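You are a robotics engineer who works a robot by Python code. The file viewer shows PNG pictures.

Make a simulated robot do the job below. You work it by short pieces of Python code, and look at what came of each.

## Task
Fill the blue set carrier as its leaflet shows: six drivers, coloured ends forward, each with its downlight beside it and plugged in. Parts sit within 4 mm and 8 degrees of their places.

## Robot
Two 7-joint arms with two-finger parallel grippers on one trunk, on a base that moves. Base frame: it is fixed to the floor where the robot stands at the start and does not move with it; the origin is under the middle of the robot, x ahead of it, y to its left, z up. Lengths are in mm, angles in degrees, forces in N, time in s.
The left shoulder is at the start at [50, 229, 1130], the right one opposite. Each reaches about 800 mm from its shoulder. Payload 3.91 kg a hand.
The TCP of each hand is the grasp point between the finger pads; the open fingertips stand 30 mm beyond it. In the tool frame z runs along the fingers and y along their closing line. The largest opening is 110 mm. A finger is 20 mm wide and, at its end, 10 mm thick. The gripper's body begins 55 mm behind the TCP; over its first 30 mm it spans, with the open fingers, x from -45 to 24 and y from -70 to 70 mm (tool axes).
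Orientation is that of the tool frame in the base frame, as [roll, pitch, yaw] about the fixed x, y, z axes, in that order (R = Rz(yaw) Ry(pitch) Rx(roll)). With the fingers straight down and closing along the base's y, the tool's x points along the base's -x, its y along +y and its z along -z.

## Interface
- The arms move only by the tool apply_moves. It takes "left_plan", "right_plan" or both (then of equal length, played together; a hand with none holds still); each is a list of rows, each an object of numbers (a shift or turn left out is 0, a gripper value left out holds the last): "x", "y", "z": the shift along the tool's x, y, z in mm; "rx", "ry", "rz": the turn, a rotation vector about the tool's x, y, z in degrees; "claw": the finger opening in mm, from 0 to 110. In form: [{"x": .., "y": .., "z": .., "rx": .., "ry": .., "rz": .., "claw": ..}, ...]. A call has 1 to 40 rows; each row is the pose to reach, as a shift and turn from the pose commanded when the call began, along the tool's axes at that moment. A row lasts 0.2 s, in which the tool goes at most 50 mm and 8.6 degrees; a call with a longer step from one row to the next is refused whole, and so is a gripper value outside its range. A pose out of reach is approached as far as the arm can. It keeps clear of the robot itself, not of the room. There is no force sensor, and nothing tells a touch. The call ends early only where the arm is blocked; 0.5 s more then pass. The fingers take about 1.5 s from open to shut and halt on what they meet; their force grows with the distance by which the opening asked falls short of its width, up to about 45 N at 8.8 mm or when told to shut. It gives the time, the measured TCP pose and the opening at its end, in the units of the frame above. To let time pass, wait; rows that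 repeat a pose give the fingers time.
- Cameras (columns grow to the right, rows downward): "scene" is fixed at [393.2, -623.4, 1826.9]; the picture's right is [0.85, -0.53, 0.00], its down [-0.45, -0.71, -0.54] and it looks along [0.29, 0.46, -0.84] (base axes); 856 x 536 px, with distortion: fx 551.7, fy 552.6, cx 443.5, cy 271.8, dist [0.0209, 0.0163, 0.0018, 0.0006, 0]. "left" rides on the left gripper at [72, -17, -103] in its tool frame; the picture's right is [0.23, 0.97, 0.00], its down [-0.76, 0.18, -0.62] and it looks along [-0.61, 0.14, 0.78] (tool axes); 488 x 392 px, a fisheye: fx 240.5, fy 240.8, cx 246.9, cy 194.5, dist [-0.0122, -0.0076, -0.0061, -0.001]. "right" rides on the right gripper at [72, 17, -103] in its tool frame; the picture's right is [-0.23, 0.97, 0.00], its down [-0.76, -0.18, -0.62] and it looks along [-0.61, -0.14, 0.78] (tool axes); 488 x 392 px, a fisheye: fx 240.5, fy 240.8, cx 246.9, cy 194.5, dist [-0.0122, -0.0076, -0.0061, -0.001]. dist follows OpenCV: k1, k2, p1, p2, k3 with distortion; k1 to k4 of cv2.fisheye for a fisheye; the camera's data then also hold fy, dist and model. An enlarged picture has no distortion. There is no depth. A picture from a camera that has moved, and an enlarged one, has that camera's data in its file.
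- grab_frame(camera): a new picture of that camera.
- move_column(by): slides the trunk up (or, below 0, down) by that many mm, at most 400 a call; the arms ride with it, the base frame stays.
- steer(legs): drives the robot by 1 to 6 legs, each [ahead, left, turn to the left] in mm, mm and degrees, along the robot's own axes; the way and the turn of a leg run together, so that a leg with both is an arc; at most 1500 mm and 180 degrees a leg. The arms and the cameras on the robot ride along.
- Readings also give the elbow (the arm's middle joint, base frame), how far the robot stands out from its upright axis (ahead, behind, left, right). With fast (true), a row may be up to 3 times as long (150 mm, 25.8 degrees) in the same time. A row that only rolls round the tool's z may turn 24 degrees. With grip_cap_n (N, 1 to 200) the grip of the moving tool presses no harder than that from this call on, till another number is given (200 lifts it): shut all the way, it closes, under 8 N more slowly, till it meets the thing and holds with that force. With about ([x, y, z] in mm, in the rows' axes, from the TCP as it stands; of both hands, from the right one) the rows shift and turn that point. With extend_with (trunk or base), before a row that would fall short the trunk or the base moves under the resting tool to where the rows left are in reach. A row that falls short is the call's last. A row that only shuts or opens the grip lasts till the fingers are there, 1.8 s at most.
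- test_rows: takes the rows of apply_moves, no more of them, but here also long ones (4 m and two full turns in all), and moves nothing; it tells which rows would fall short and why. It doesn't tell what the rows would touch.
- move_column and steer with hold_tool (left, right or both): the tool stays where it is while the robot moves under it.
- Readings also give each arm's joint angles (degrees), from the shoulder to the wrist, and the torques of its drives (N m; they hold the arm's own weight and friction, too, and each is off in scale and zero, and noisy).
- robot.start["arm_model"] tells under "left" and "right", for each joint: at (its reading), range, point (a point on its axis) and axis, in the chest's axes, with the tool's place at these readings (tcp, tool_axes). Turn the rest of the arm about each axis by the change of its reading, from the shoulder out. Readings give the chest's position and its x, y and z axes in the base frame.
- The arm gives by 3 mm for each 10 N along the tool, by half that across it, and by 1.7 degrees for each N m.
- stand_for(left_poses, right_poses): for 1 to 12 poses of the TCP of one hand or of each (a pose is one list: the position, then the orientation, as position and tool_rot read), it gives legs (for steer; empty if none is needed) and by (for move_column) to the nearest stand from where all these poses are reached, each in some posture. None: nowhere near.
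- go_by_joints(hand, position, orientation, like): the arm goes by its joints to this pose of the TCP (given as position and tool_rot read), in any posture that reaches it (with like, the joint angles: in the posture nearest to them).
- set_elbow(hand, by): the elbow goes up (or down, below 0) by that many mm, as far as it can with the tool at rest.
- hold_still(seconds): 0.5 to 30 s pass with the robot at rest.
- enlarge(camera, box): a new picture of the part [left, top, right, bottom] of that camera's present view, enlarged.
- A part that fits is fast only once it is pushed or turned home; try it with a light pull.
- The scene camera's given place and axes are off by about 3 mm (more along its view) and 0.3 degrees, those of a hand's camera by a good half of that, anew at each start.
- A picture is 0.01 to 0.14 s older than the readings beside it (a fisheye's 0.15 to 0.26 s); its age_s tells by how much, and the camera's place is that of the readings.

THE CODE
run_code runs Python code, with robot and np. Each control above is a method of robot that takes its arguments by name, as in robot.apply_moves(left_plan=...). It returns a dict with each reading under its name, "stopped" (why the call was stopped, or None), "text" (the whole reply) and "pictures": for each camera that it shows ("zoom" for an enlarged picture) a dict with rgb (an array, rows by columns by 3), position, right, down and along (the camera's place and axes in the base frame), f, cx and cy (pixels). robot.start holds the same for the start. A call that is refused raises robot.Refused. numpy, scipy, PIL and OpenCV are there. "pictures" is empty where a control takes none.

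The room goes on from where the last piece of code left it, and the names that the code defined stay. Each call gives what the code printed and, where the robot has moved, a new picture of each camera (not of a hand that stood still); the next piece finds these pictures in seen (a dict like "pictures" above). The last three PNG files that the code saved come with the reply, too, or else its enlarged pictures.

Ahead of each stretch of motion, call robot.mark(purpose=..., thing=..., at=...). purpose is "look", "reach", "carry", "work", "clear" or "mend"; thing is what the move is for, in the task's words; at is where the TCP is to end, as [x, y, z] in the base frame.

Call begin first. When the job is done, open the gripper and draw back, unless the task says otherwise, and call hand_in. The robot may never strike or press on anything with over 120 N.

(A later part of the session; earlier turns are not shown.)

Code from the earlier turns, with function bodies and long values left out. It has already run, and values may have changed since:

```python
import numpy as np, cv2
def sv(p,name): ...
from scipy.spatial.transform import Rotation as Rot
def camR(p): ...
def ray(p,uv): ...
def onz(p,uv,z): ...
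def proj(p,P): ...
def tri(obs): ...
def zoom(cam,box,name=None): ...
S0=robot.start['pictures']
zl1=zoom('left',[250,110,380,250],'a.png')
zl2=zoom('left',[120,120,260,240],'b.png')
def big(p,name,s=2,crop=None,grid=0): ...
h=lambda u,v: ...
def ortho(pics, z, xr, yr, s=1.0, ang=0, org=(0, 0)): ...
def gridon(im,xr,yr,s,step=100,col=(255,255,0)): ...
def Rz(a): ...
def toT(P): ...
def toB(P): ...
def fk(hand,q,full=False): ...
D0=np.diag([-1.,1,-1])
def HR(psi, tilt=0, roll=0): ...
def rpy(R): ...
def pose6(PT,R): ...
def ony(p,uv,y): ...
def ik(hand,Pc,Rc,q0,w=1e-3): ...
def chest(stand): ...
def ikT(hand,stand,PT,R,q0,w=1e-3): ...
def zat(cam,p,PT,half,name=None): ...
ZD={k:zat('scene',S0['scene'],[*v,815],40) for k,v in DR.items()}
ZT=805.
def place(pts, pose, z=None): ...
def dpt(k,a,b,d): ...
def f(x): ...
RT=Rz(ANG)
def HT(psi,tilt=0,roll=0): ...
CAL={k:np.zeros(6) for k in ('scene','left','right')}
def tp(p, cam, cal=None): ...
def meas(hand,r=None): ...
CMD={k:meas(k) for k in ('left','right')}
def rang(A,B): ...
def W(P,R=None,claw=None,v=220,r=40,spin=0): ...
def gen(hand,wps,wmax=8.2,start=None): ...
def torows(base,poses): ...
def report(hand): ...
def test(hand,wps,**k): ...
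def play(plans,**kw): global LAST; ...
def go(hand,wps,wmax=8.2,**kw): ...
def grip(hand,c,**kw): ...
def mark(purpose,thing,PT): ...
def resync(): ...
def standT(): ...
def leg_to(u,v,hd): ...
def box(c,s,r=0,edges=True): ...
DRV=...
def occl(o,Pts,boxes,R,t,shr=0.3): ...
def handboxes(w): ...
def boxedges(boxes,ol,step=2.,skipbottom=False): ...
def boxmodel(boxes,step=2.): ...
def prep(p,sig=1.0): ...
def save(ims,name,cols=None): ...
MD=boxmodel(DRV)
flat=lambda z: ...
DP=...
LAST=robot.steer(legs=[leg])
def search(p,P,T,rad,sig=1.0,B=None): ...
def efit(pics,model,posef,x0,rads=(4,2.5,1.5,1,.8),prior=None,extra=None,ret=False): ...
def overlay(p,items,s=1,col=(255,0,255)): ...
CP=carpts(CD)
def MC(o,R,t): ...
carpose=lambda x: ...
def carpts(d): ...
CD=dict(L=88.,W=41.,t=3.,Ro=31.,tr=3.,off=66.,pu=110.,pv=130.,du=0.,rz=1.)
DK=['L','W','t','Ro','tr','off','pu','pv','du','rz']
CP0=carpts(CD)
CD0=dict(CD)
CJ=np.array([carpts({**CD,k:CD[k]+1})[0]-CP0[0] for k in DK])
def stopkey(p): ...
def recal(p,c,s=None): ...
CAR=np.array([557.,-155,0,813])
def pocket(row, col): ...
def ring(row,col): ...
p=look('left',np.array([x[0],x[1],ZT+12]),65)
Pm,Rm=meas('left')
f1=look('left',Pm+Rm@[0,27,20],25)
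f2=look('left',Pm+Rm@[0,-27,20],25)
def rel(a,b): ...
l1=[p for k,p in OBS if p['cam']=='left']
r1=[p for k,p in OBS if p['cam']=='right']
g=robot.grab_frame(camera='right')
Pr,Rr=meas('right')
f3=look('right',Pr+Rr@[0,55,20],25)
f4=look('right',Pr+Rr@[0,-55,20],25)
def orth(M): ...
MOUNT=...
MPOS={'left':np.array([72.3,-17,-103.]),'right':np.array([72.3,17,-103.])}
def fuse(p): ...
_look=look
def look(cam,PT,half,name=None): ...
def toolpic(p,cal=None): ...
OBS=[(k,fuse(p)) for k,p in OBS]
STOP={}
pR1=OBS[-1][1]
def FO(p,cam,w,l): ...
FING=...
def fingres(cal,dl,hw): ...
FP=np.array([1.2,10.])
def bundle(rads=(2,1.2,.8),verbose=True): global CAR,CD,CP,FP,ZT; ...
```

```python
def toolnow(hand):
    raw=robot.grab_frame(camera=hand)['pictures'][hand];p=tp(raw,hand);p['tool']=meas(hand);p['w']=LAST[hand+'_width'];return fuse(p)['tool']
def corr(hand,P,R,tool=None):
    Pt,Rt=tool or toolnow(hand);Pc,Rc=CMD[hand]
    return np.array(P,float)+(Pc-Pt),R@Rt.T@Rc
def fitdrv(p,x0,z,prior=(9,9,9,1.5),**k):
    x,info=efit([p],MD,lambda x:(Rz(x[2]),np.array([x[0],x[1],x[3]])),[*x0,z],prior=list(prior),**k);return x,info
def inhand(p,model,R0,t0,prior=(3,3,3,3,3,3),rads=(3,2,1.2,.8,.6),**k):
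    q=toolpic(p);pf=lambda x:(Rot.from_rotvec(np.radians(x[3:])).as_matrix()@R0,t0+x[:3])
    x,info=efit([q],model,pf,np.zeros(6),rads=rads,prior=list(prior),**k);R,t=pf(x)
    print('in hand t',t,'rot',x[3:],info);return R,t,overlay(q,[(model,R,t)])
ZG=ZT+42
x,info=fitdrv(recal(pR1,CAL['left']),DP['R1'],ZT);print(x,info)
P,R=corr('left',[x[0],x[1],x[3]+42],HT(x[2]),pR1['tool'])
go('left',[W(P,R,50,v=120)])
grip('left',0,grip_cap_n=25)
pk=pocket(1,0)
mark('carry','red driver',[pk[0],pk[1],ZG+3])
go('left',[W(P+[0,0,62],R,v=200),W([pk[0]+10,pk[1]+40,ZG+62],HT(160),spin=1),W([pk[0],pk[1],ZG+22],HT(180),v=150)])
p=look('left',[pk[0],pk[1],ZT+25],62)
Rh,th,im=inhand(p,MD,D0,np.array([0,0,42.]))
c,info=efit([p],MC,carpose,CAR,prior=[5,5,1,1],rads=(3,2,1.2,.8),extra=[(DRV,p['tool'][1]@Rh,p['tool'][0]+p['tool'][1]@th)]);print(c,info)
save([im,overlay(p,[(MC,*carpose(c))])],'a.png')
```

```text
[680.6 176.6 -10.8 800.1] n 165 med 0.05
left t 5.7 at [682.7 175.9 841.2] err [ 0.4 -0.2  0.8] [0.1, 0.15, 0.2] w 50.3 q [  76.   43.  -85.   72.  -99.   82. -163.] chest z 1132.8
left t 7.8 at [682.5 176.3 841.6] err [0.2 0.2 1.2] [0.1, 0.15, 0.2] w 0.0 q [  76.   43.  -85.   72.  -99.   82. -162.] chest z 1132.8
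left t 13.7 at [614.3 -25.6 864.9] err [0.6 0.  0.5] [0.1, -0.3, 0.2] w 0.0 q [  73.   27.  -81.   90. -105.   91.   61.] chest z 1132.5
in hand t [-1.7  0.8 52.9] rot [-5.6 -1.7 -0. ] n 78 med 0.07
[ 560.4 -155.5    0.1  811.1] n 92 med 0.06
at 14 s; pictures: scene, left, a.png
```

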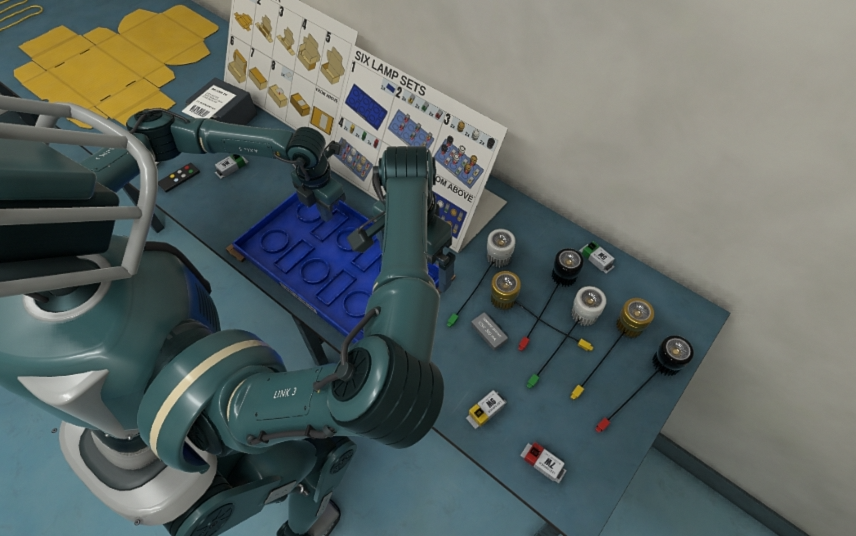

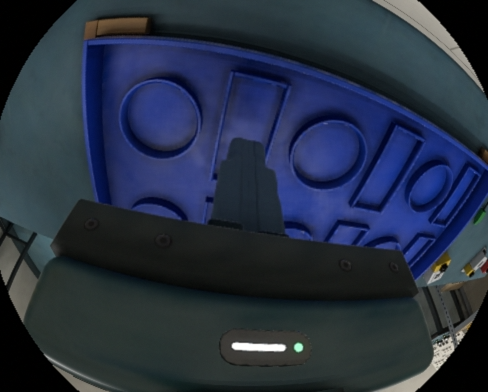

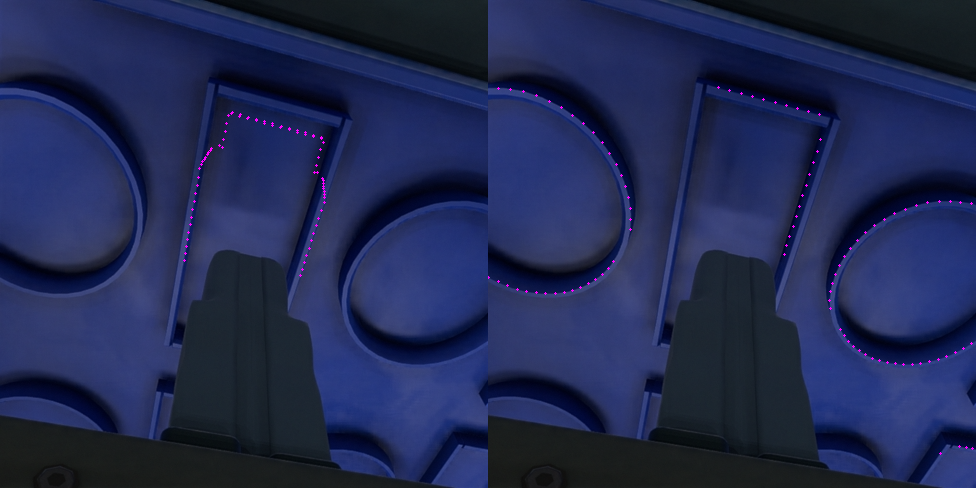

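```python
a=look('right',[675,178,812],130);b=look('scene',[675,178,812],130)
g=robot.grab_frame(camera='right')['pictures']['right']
save([overlay(a,[(MD,*flat(ZT)(DP['R1']))]),b['rgb']],'a.png')
big(g,'b.png',2)
```

```text
at 14 s; pictures: a.png, b.png
```

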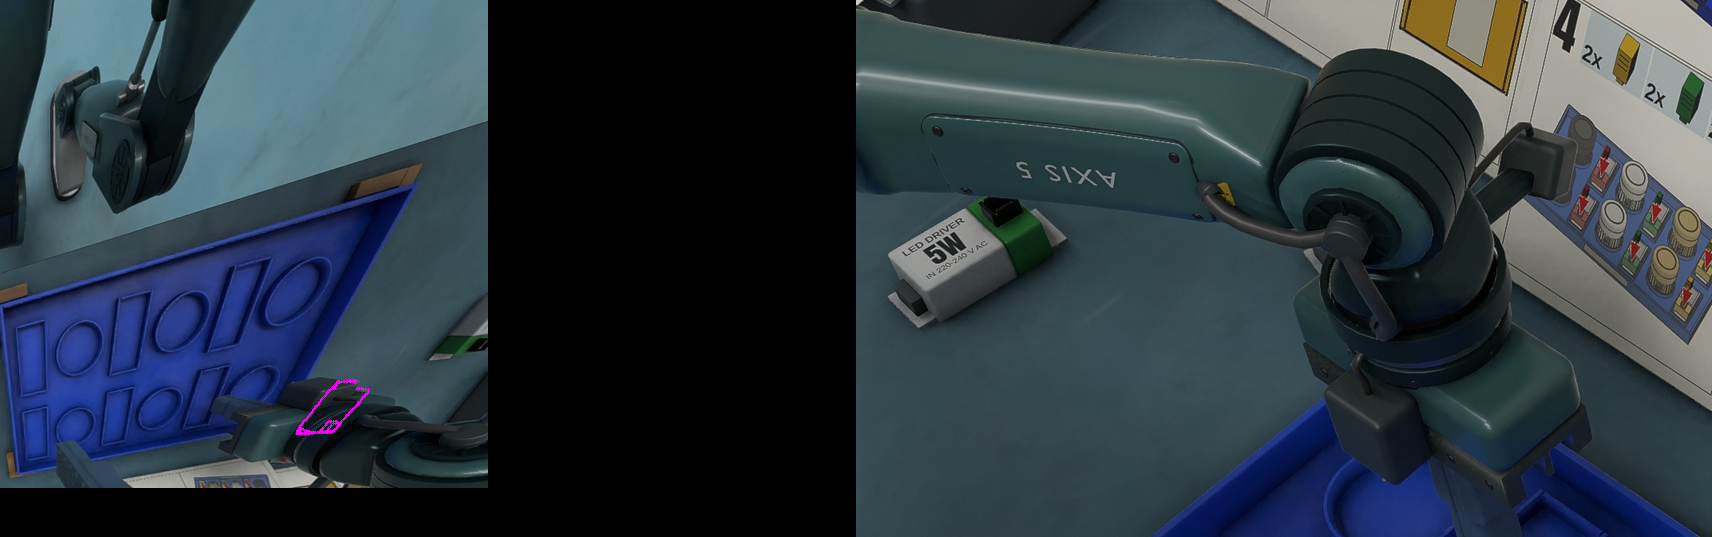

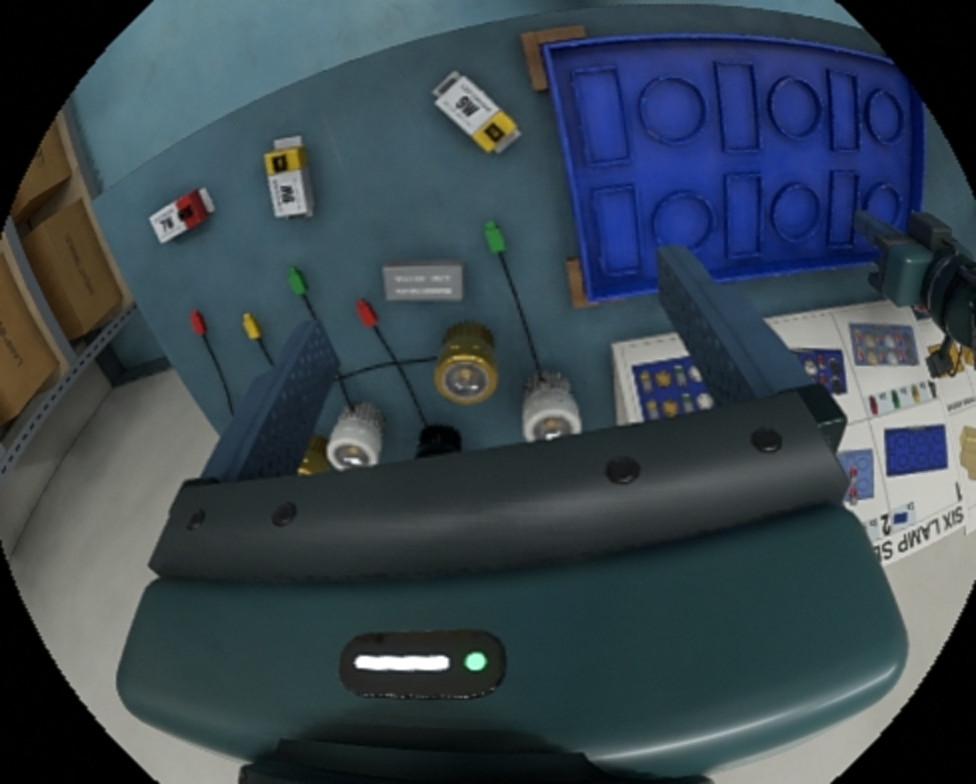

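```python
Pm,Rm=meas('left')
a=look('right',Pm+Rm@[0,0,0],60);b=look('scene',Pm+Rm@[0,0,0],70)
ims=[]
for q in (a,b):
    im=q['rgb'].copy()
    for z,col in ((30,(255,0,255)),(0,(0,255,0)),(-55,(255,255,0))):
        for sx in (-10,10):
            for sy in (-10,10):
                u,v=proj(q,Pm+Rm@[sx,sy,z]);cv2.circle(im,(int(u),int(v)),2,col,-1)
    ims.append(im)
save(ims,'a.png')
print(DP['R1'],x,pR1['tool'][0],[k for k,p in OBS])
```

```text
[675.7 178.3 -11.1] [680.6 176.6 -10.8 800.1] [673.5 179.1 879.4] ['R1', 'G1', 'Y1', 'Y2', 'R2', 'G2', 'C', 'C', 'G1', 'Y2', 'Y1', 'Y2', 'R2', 'R1', 'C', 'C', 'C', 'C', 'G1', 'Y1', 'Y1', 'Y2', 'R2', 'R1', 'C', 'C', 'C', 'C', 'C', 'C', 'C', 'C', 'R1', 'G1', 'C']
at 14 s; pictures: a.png
```

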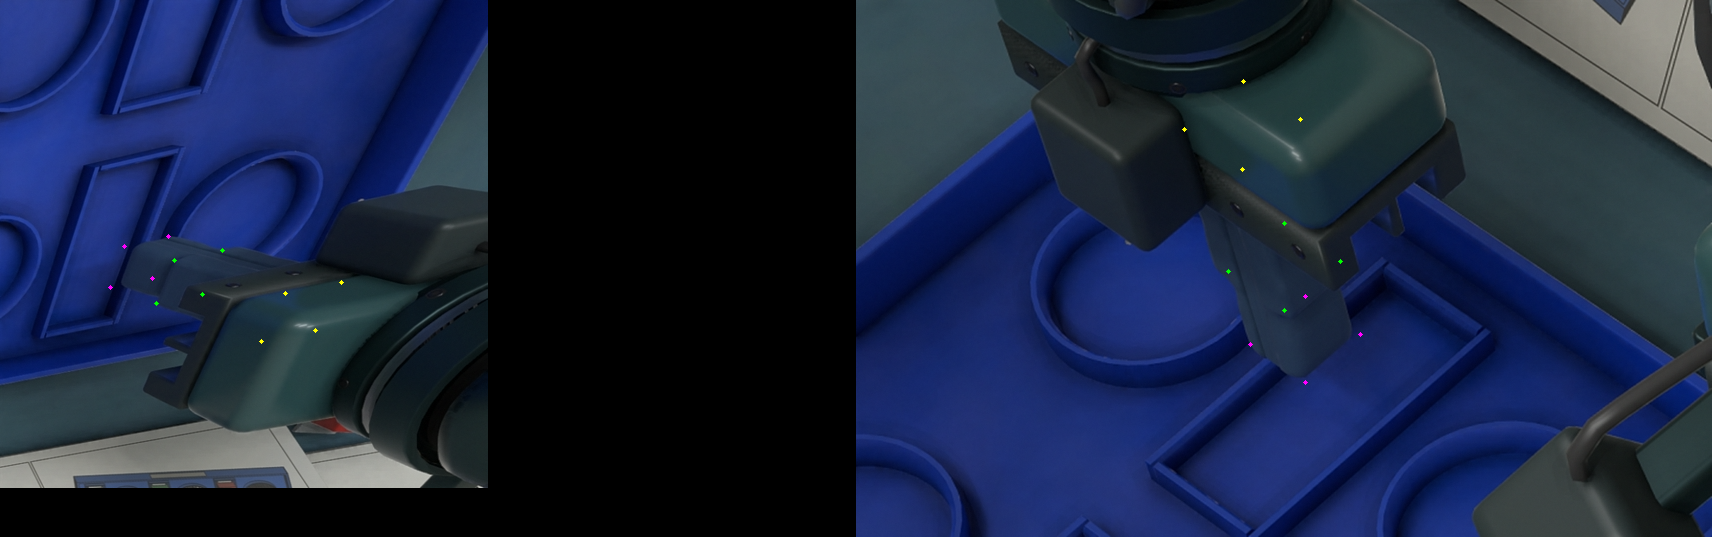

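```python
sR=tp(ZD['R1'],'scene');hR=recal(pR1,CAL['left'])
print(tri([(sR,(285,353)),(hR,h(625,312))]),tri([(sR,(347,421)),(hR,h(445,267)) ]))
print(tri([(sR,(527,149)),(hR,h(474,781))]),tri([(sR,(556,178)),(hR,h(403,769)) ]))
ims=[overlay(recal(p,CAL[p['cam']]),[(MD,*flat(ZT)(DP[k]))])[:488,:488] if p['cam']!='scene' else overlay(recal(p,CAL[p['cam']]),[(MD,*flat(ZT)(DP[k]))])[20:508,200:688] for k,p in OBS if k in('R1','G1')]
save(ims,'a.png',4)
```

```text
(array([641.2, 197.9, 803.5]), [2.3, 2.3]) (array([636.4, 171.7, 802.7]), [2.34, 2.34])
(array([704.8, 177.1, 832.7]), [1.96, 1.96]) (array([703.2, 165.9, 832. ]), [2.11, 2.11])
at 14 s; pictures: a.png
```

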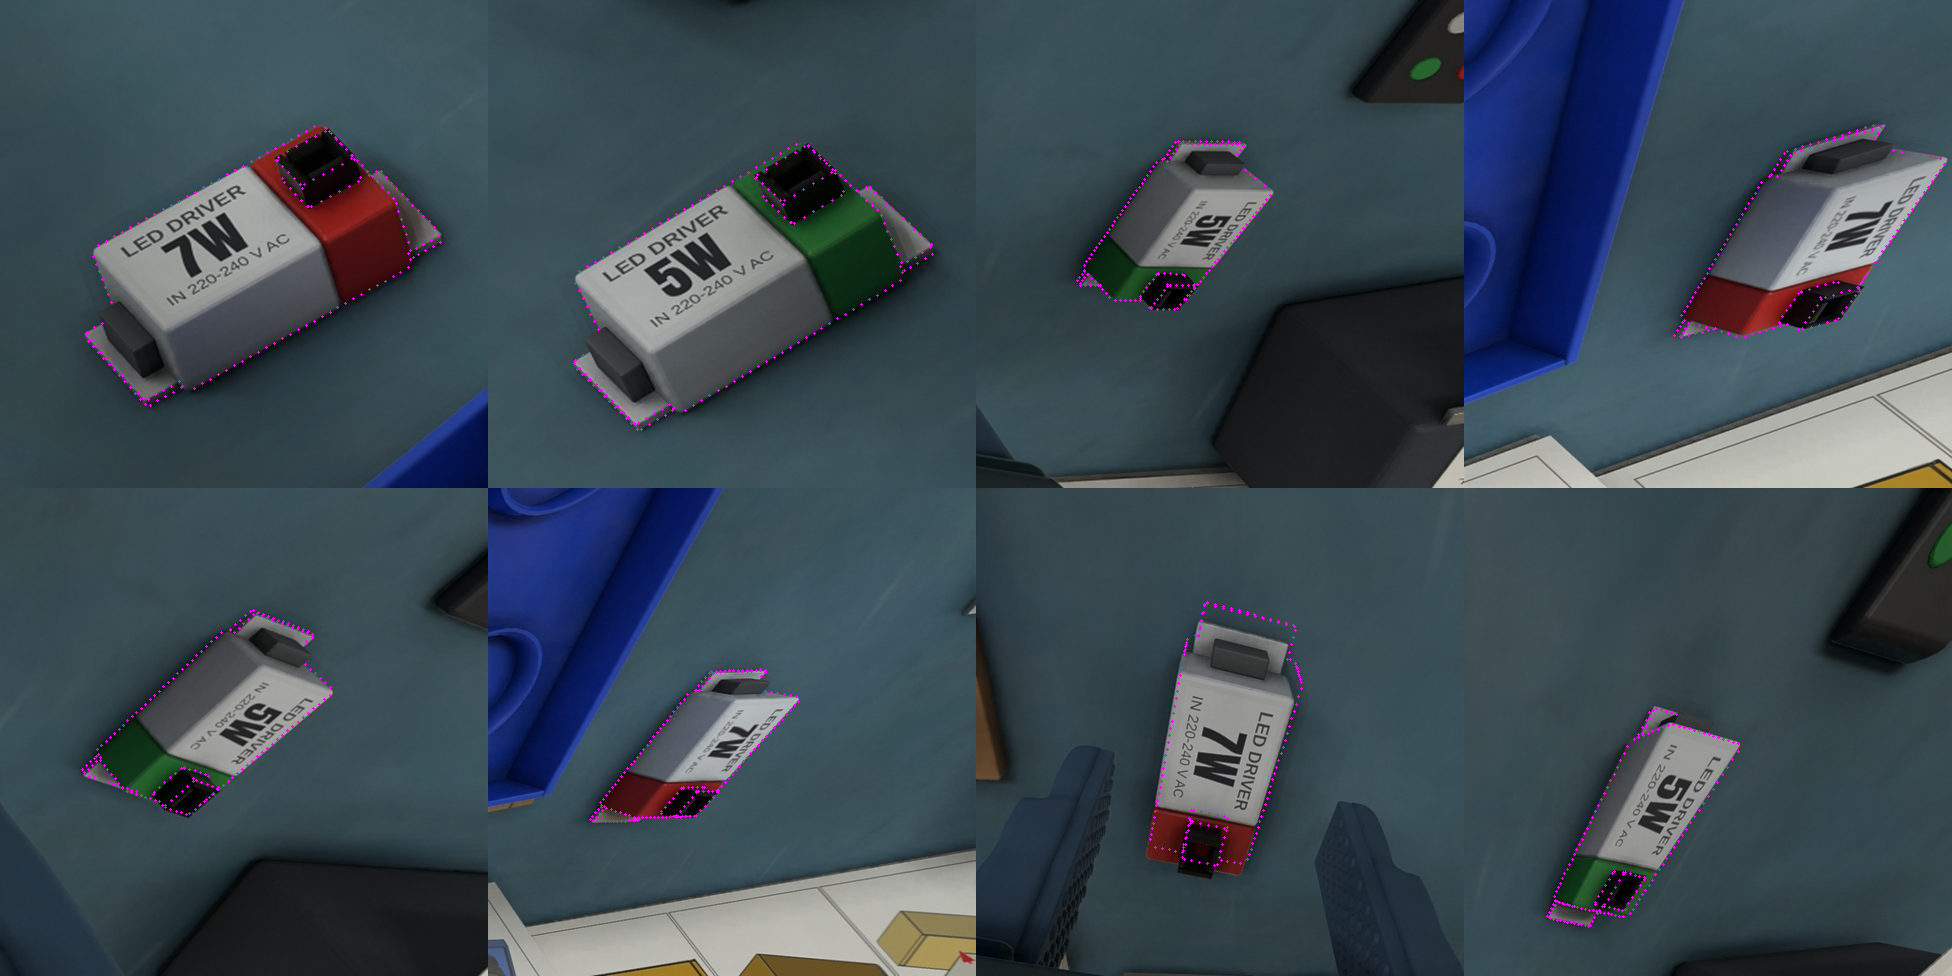

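```python
ims=[]
for q in (f2,f1):
    q=recal(fuse(q),CAL['left']);ims.append(overlay(q,[(MD,*flat(ZT)(x[:3]))]))
q=recal(pR1,CAL['left']);ims.append(overlay(q,[(MD,*flat(ZT)(x[:3]))]))
save(ims,'a.png')
print(pR1['age_s'],f1['age_s'],pR1['f'],pR1['cx'],pR1['cy'])
```

```text
0.181 0.181 567.8 250.0 419.8
at 14 s; pictures: a.png
```

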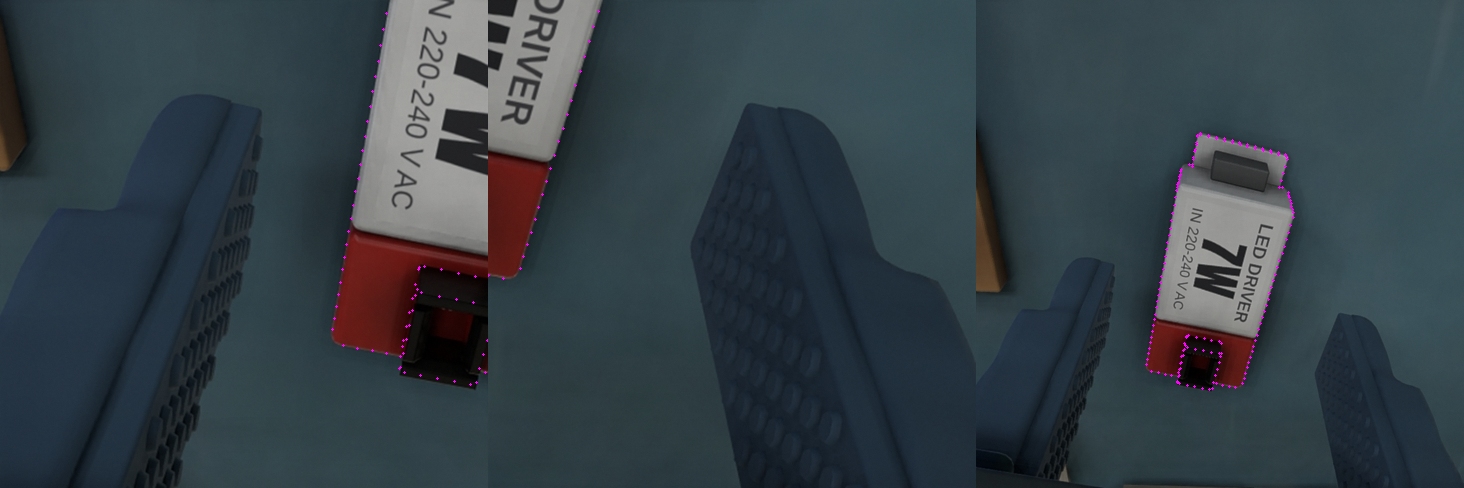

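```python
import os
print([f for f in sorted(os.listdir('.')) if 'scene' in f])
Pm,Rm=meas('left')
a=look('right',[735,165,812],50)
print(proj(tp(S0['scene'],'scene'),[[675.7,178.3,812],[730,167,812]]))
b=look('scene',[700,170,812],90)
save([overlay(a,[(MD,*flat(ZT)([735,166,-11]))]),overlay(b,[(MD,*flat(ZT)(DP['R1']))])],'a.png')
```

```text
[]
[[288.4 167.6]
 [307.6 157.2]]
at 14 s; pictures: a.png
```

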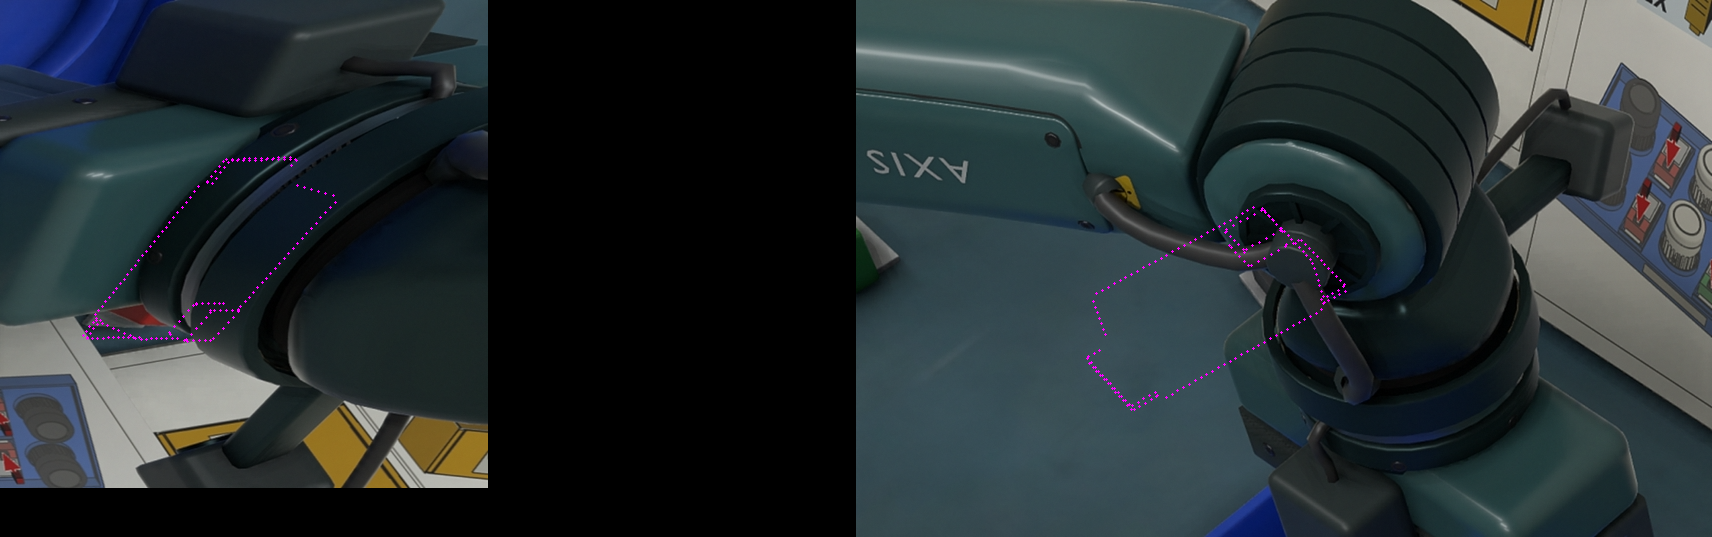

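```python
OBS=[o for o in OBS if o[1] is not pR1]
sc=tp(S0['scene'],'scene')
b0=onz(sc,(327,150),ZT);b1=onz(sc,(226,82),ZT);d=ray(sc,(357,32))[0];o=sc['position']
print(b0,b1,[o+d*(z-o[2])/d[2] for z in (1040,1060,1080)])
x=np.array([732,166,169.])
wp=[W(CMD['left'][0]+[0,10,45],None,25),W([x[0]-12,x[1]-15,ZG+62],HT(x[2]),56),W([x[0]-8,x[1],ZG+35],v=150)]
test('left',wp+[W([x[0],x[1],ZG])])
```

```text
[785.1 156.9 800.4] [794.5 566.1 800.4] [array([ 954.7,  168.1, 1040. ]), array([ 934.7,  145.4, 1060. ]), array([ 914.7,  122.8, 1080. ])]
10 rows: every row is in reach
at 14 s; pictures: scene
```

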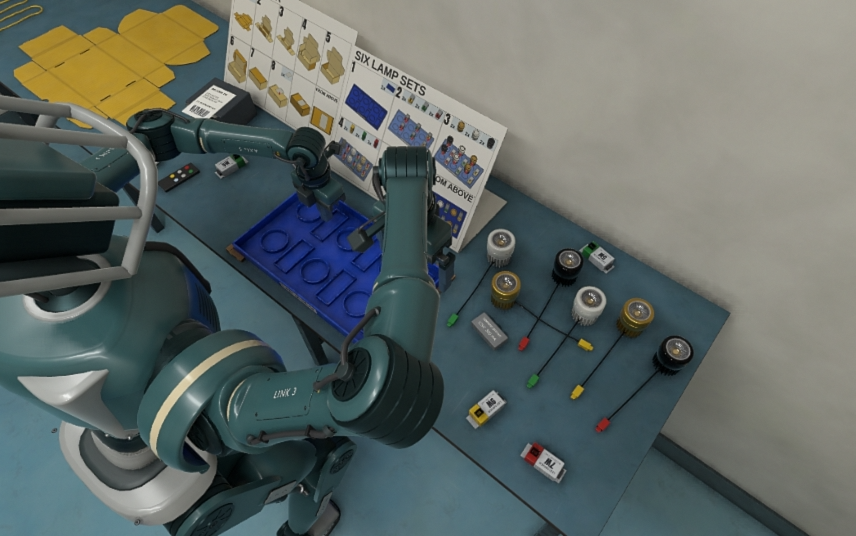

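```python
mark('mend','red driver',[x[0],x[1],ZG])
go('left',wp)
p=look('left',[x[0],x[1],ZT+12],65)
x,info=fitdrv(p,[732,166,-11],ZT,rads=(8,6,4,2.5,1.5,1,.8));print(x,info)
b=look('scene',[732,166,812],70)
save([overlay(p,[(MD,*flat(x[3])(x))]),overlay(b,[(MD,*flat(x[3])(x))])],'a.png')
```

```text
left t 16.1 at [724.3 167.  879.1] err [0.3 1.  1.7] [-0.06, -0.29, 0.2] w 55.6 q [  77.   35.  -78.   59. -101.   89.   12.] chest z 1132.5
[731.  164.3 -15.2 800.6] n 163 med 0.08
at 16 s; pictures: scene, left, a.png
```

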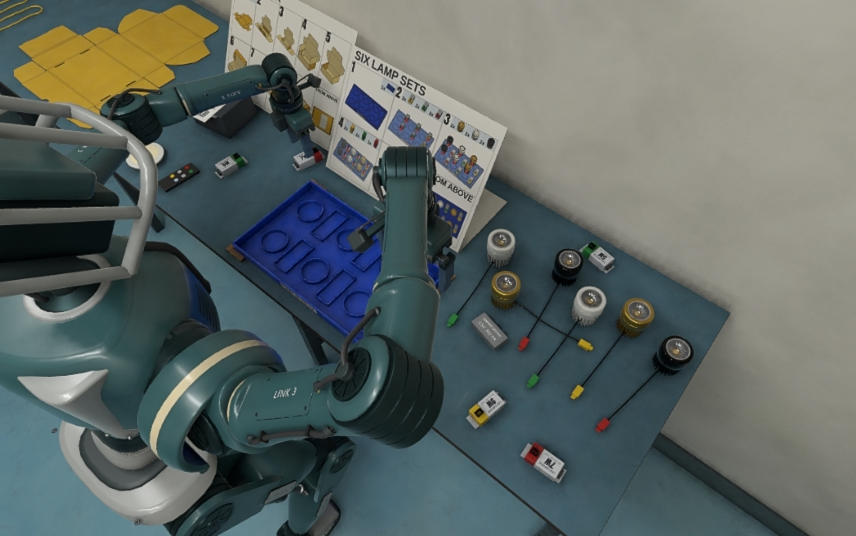

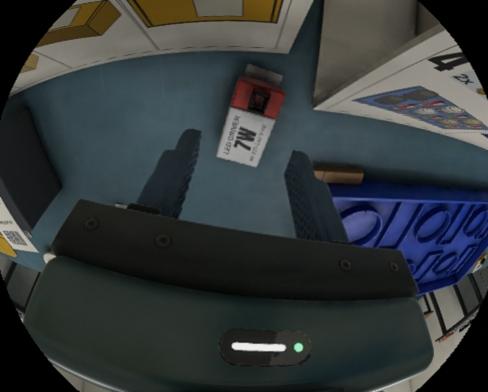

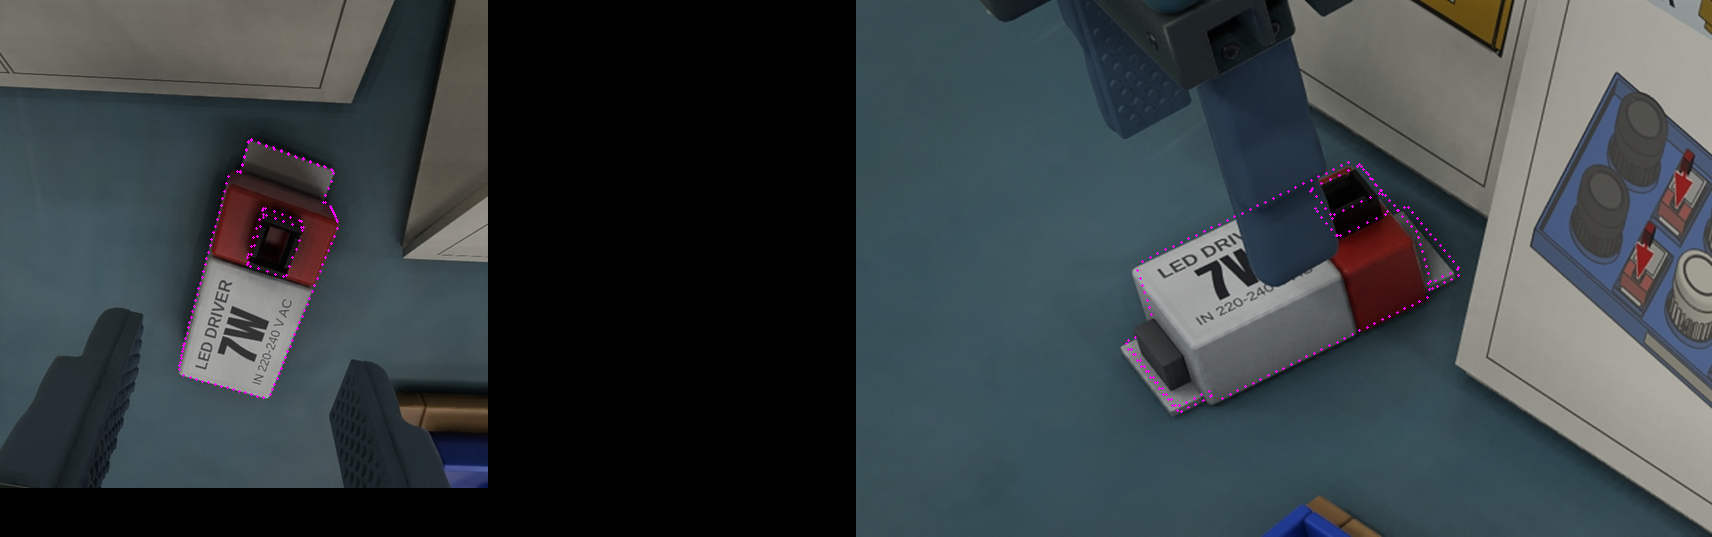

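```python
Pm,Rm=meas('left')
b=look('scene',Pm+Rm@[72,-17,-103],60);a=look('right',Pm+Rm@[72,-17,-103],60)
cr=MOUNT['left'];ims=[]
mod=boxmodel([box([0,0,-14],[28,28,28])],3)
for q in (b,a): ims.append(overlay(q,[(mod,Rm@cr,Pm+Rm@MPOS['left'])]))
save(ims,'a.png')
print('leaflet corner',onz(p,(403,256),ZT),onz(p,(352,103),ZT))
```

```text
leaflet corner [741.2 113.8 800.4] [782.8 137.9 800.4]
at 16 s; pictures: a.png
```

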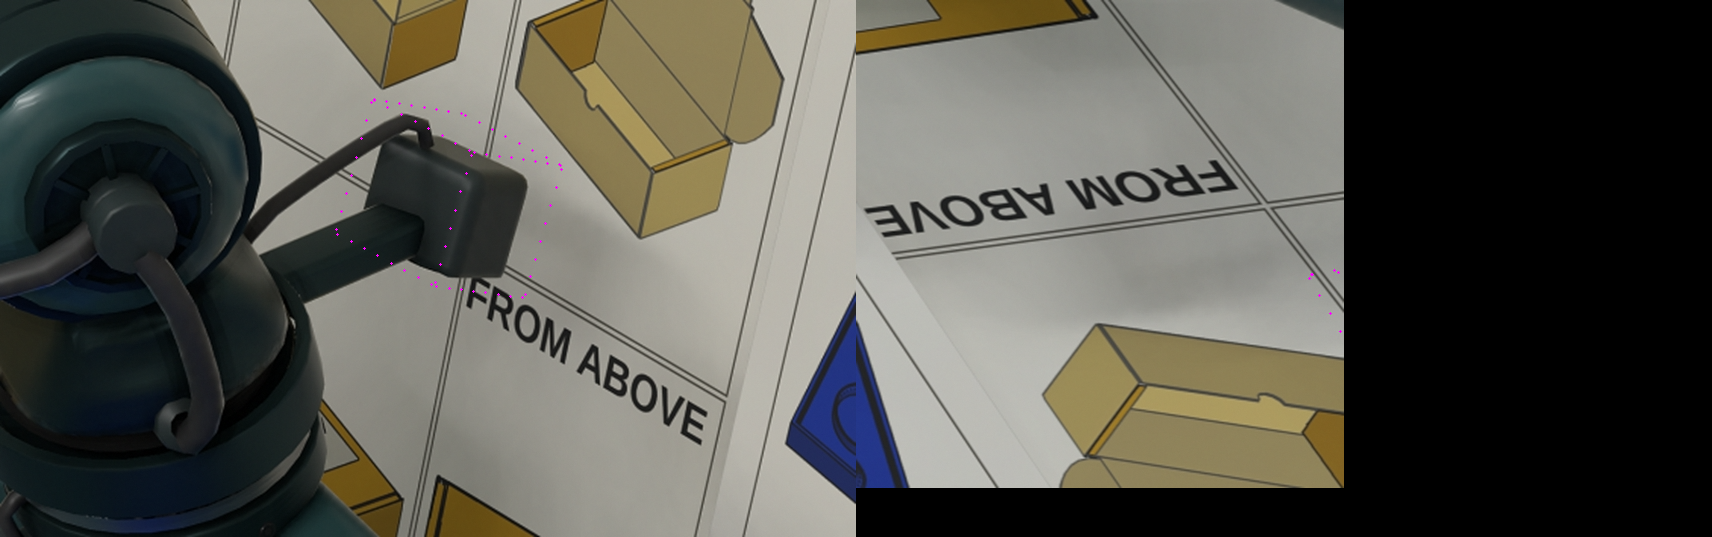

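```python
def grasp_drv(hand,x,psi,tool,lift=62):
    P,R=corr(hand,[x[0],x[1],(x[3]+ZT)/2+42],HT(psi),tool)
    go(hand,[W(P,R,48,v=120)])
    grip(hand,0,grip_cap_n=25)
    w=LAST[hand+'_width']
    assert 28<w<36,'no grip'
    return P,R
def over_pocket(hand,pk,Rexp,prior=(3,3,3,3,3,3)):
    p=look(hand,[pk[0],pk[1],ZT+25],62)
    Rh,th,im=inhand(p,MD,Rexp,np.array([0,0,42.]),prior=prior)
    Pt,Rt=p['tool']
    c,info=efit([p],MC,carpose,CAR,prior=[5,5,.3,.7],rads=(3,2,1.2,.8),extra=[(DRV,Rt@Rh,Pt+Rt@th)]);print('carrier',c,info)
    save([im,overlay(p,[(MC,*carpose(c))])],'a.png')
    return p,Rh,th,c
P,R=grasp_drv('left',x,180+x[2],p['tool'])
pk=pocket(1,0)
mark('carry','red driver',[pk[0],pk[1],ZG+3])
go('left',[W(P+[-8,0,62],R,v=200),W([660,110,ZG+62],HT(110)),W([pk[0],pk[1]+15,ZG+62],HT(15)),W([pk[0],pk[1],ZG+22],HT(0),v=150)])
p,Rh,th,c=over_pocket('left',pk,D0@Rz(180))
```

```text
left t 17.1 at [731.6 165.2 842.5] err [0.3 1.6 1.9] [0.15, 0.04, 0.13] w 47.9 q [  75.   31.  -79.   53. -102.   85.    5.] chest z 1132.5
left t 18.4 at [731.6 165.3 842.4] err [0.2 1.7 1.8] [0.15, 0.04, 0.13] w 32.3 q [  75.   31.  -79.   53. -102.   85.    5.] chest z 1132.5
left t 23.5 at [614.5 -25.9 864.5] err [ 0.7 -0.2  0.1] [0.1, -0.3, 0.0] w 32.2 q [  78.   28.  -87.   90. -101.   88. -118.] chest z 1132.5
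in hand t [-0.7 -0.2 41.5] rot [-0.1  0.6 -0. ] n 138 med 0.05
carrier [ 559.4 -156.3   -0.1  811.2] n 65 med 0.05
at 23 s; pictures: scene, left, a.png
```

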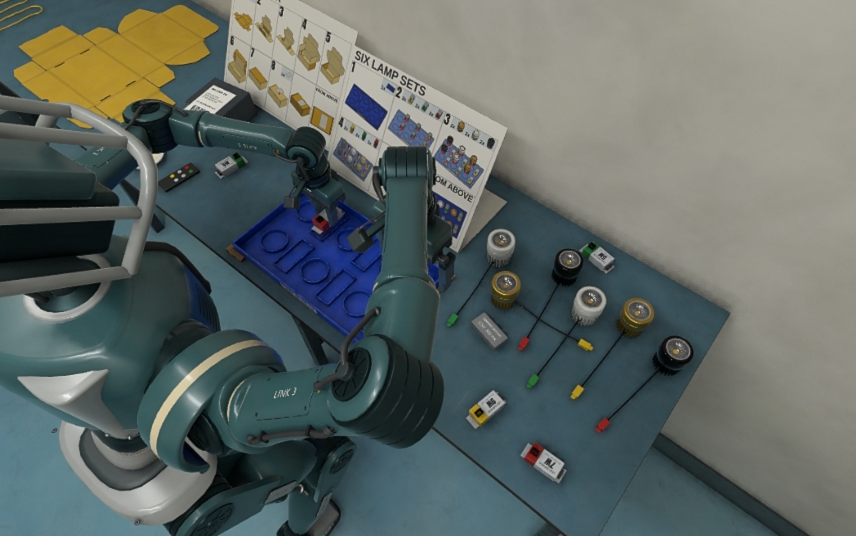

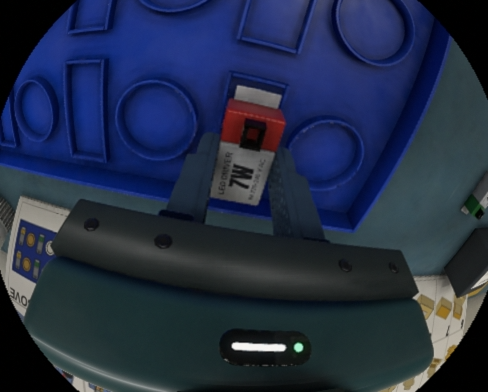

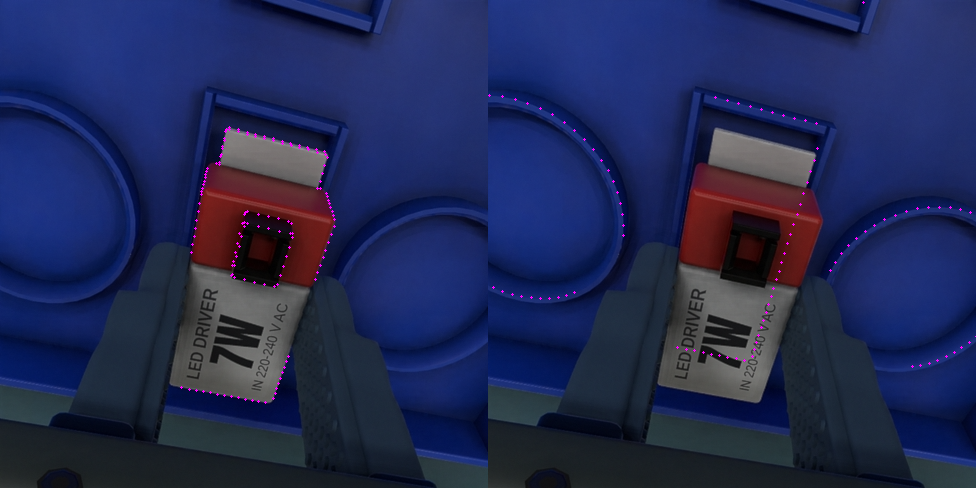

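```python
def orthoT(p,z,c,half,s):
    n=int(2*half*s);g=(np.arange(n)+.5)/s-half
    U,V=np.meshgrid(c[0]-g,c[1]-g,indexing='ij');P=np.c_[U.ravel(),V.ravel(),np.full(U.size,z)]
    uv=proj(p,P).astype(np.float32).reshape(n,n,2);return cv2.remap(p['rgb'],uv[...,0],uv[...,1],cv2.INTER_CUBIC)
def gam(im,k=1.6): return np.clip((im/255.)**.7*255*k/1.3,0,255).astype(np.uint8)
R_,t_=carpose(c);cc=t_+[0,130,0]
q=look('left',cc,32)
save([gam(orthoT(q,c[3],cc,30,16))],'a.png')
```

```text
at 23 s; pictures: a.png
```

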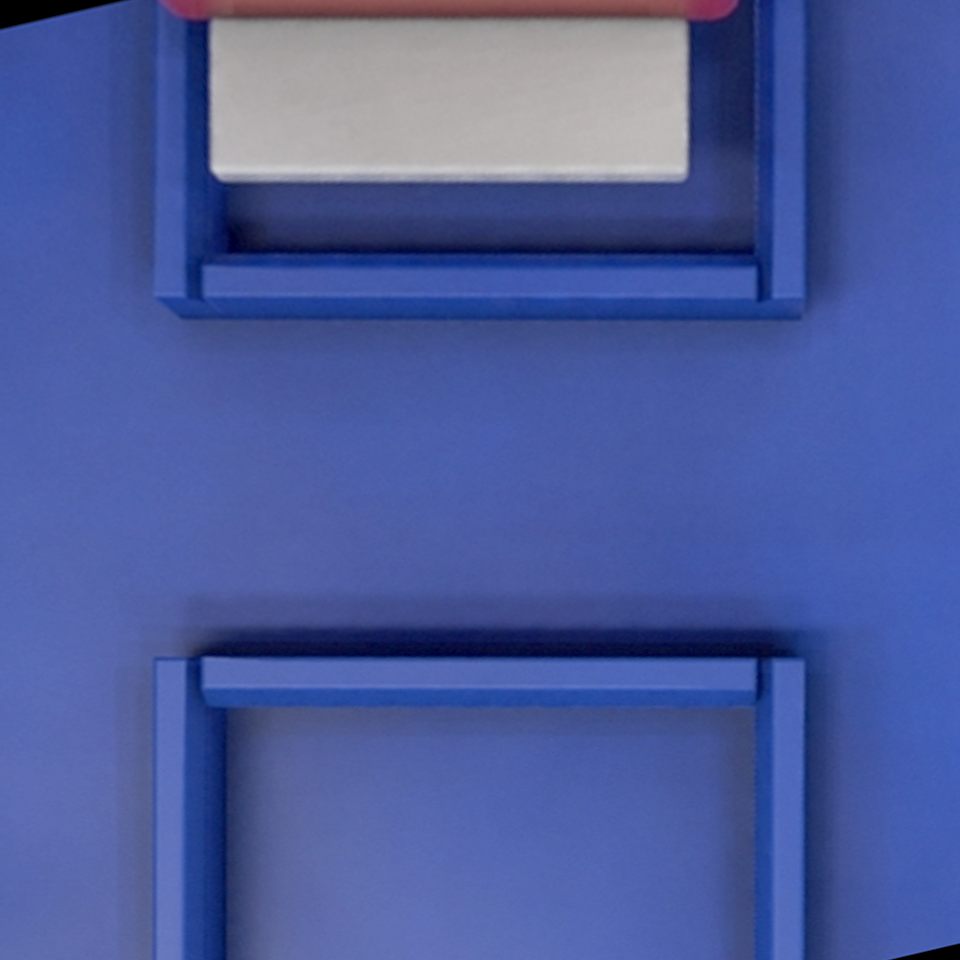

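```python
def seat_drv(hand,row,col,p,Rh,th,c):
    Rc,tc=carpose(c);tgt=tc+Rc@[(row-.5)*110,(1-col)*130,0];tgt[2]=(c[3]+CAR[3])/2-8.3
    Rt=Rc@Rz(180)@Rh.T;Pt=tgt-Rt@th
    P,R=corr(hand,Pt,Rt,p['tool'])
    go(hand,[W(P+[0,0,12],R,v=60),W(P,R,v=40)])
    q=look(hand,tgt+[0,0,12],58)
    Rh2,th2,im=inhand(q,MD,Rh,th,extra=None)
    Pq,Rq=q['tool'];Rd,td=Rq@Rh2,Pq+Rq@th2
    c2,info=efit([q],MC,carpose,c,prior=[5,5,.3,.5],rads=(2,1.2,.8),extra=[(DRV,Rd,td)])
    Rc,tc=carpose(c2);e=td-(tc+Rc@[(row-.5)*110,(1-col)*130,-8])
    print('carrier',c2,info,'driver off',e,np.degrees(Rot.from_matrix(Rd@Rz(180)).as_rotvec()))
    save([im,gam(q['rgb'])],'a.png')
    return e
e=seat_drv('left',1,0,p,Rh,th,c)
```

```text
left t 24.6 at [614.1 -25.5 845.7] err [0.9 0.2 2.2] [-0.07, 0.02, 0.27] w 32.2 q [  76.   28.  -88.   90. -103.   85. -118.] chest z 1132.6
in hand t [-1.2 -0.1 42.1] rot [ 0.  -0.2 -0. ] n 136 med 0.04
carrier [ 559.4 -155.8    0.1  811.7] n 52 med 0.07 driver off [0.7 0.2 0.2] [-0.3  0.1  0.2]
at 25 s; pictures: scene, left, a.png
```

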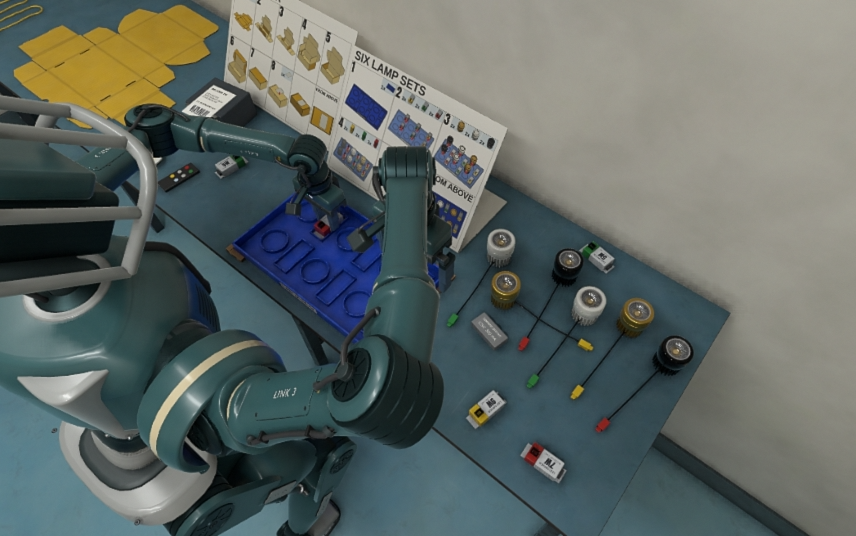

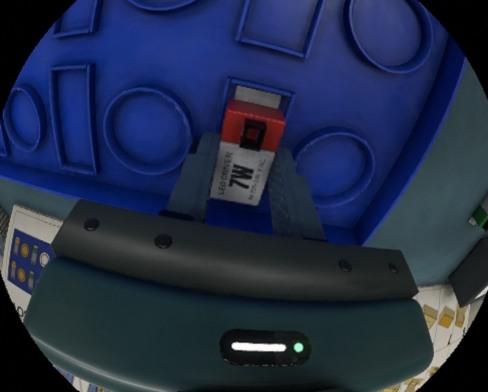

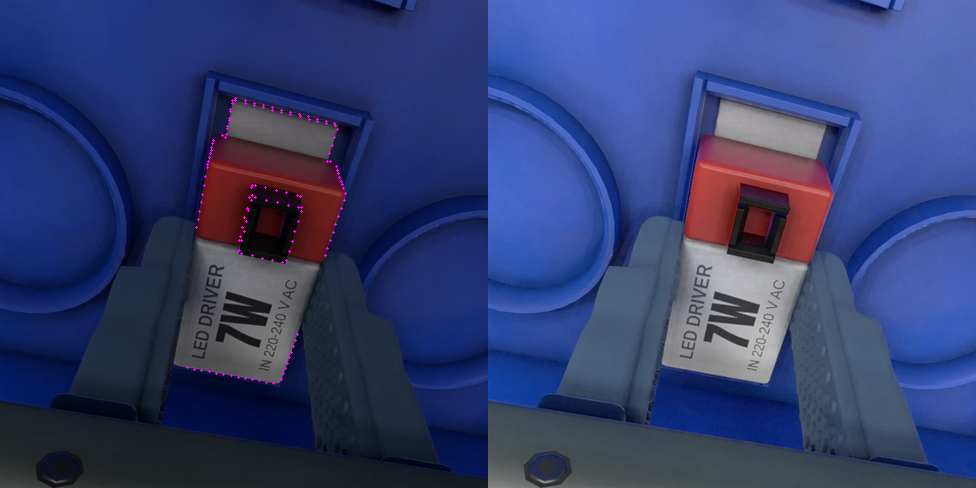

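```python
sk=pocket(1,0)+[-21,0,0];sk[2]=833.3
q=look('left',sk,13)
save([gam(orthoT(q,833.3,sk,12,30),2.6)],'b.png')
def release(hand,c=39): grip(hand,c)
mark('clear','red driver',CMD['left'][0]+[0,0,55])
release('left')
x=DP['G1'];P=CMD['left'][0]
mark('reach','green driver',[x[0],x[1],ZG])
go('left',[W(P+[0,0,55],v=200),W([x[0],x[1]-25,ZG+58],HT(x[2]),56,v=240),W([x[0],x[1],ZG+35],v=150)])
def pregrasp(hand,k):
    x0=DP[k]
    p=look(hand,[x0[0],x0[1],ZT+12],65)
    x,info=fitdrv(p,x0,ZT);print(k,x0,x,info)
    b=look('scene',[x0[0],x0[1],812],70)
    save([overlay(p,[(MD,*flat(x[3])(x))]),overlay(b,[(MD,*flat(x[3])(x))])[:,150:700]],'a.png')
    return p,x
p,x=pregrasp('left','G1')
```

```text
left t 25.4 at [612.5 -25.2 843.1] err [-0.7  0.6 -0.4] [-0.07, 0.02, 0.27] w 38.9 q [  76.   28.  -88.   90. -103.   85. -118.] chest z 1132.4
left t 28.2 at [592.7 299.6 877.3] err [-0.   1.4 -0.1] [0.01, 0.1, 0.07] w 56.0 q [  75.   68.  -82.   89.  -95.   84. -167.] chest z 1132.5
G1 [592.8 298.2  -7.2] [593.3 296.5  -6.9 800.1] n 160 med 0.06
at 28 s; pictures: scene, left, b.png, a.png
```

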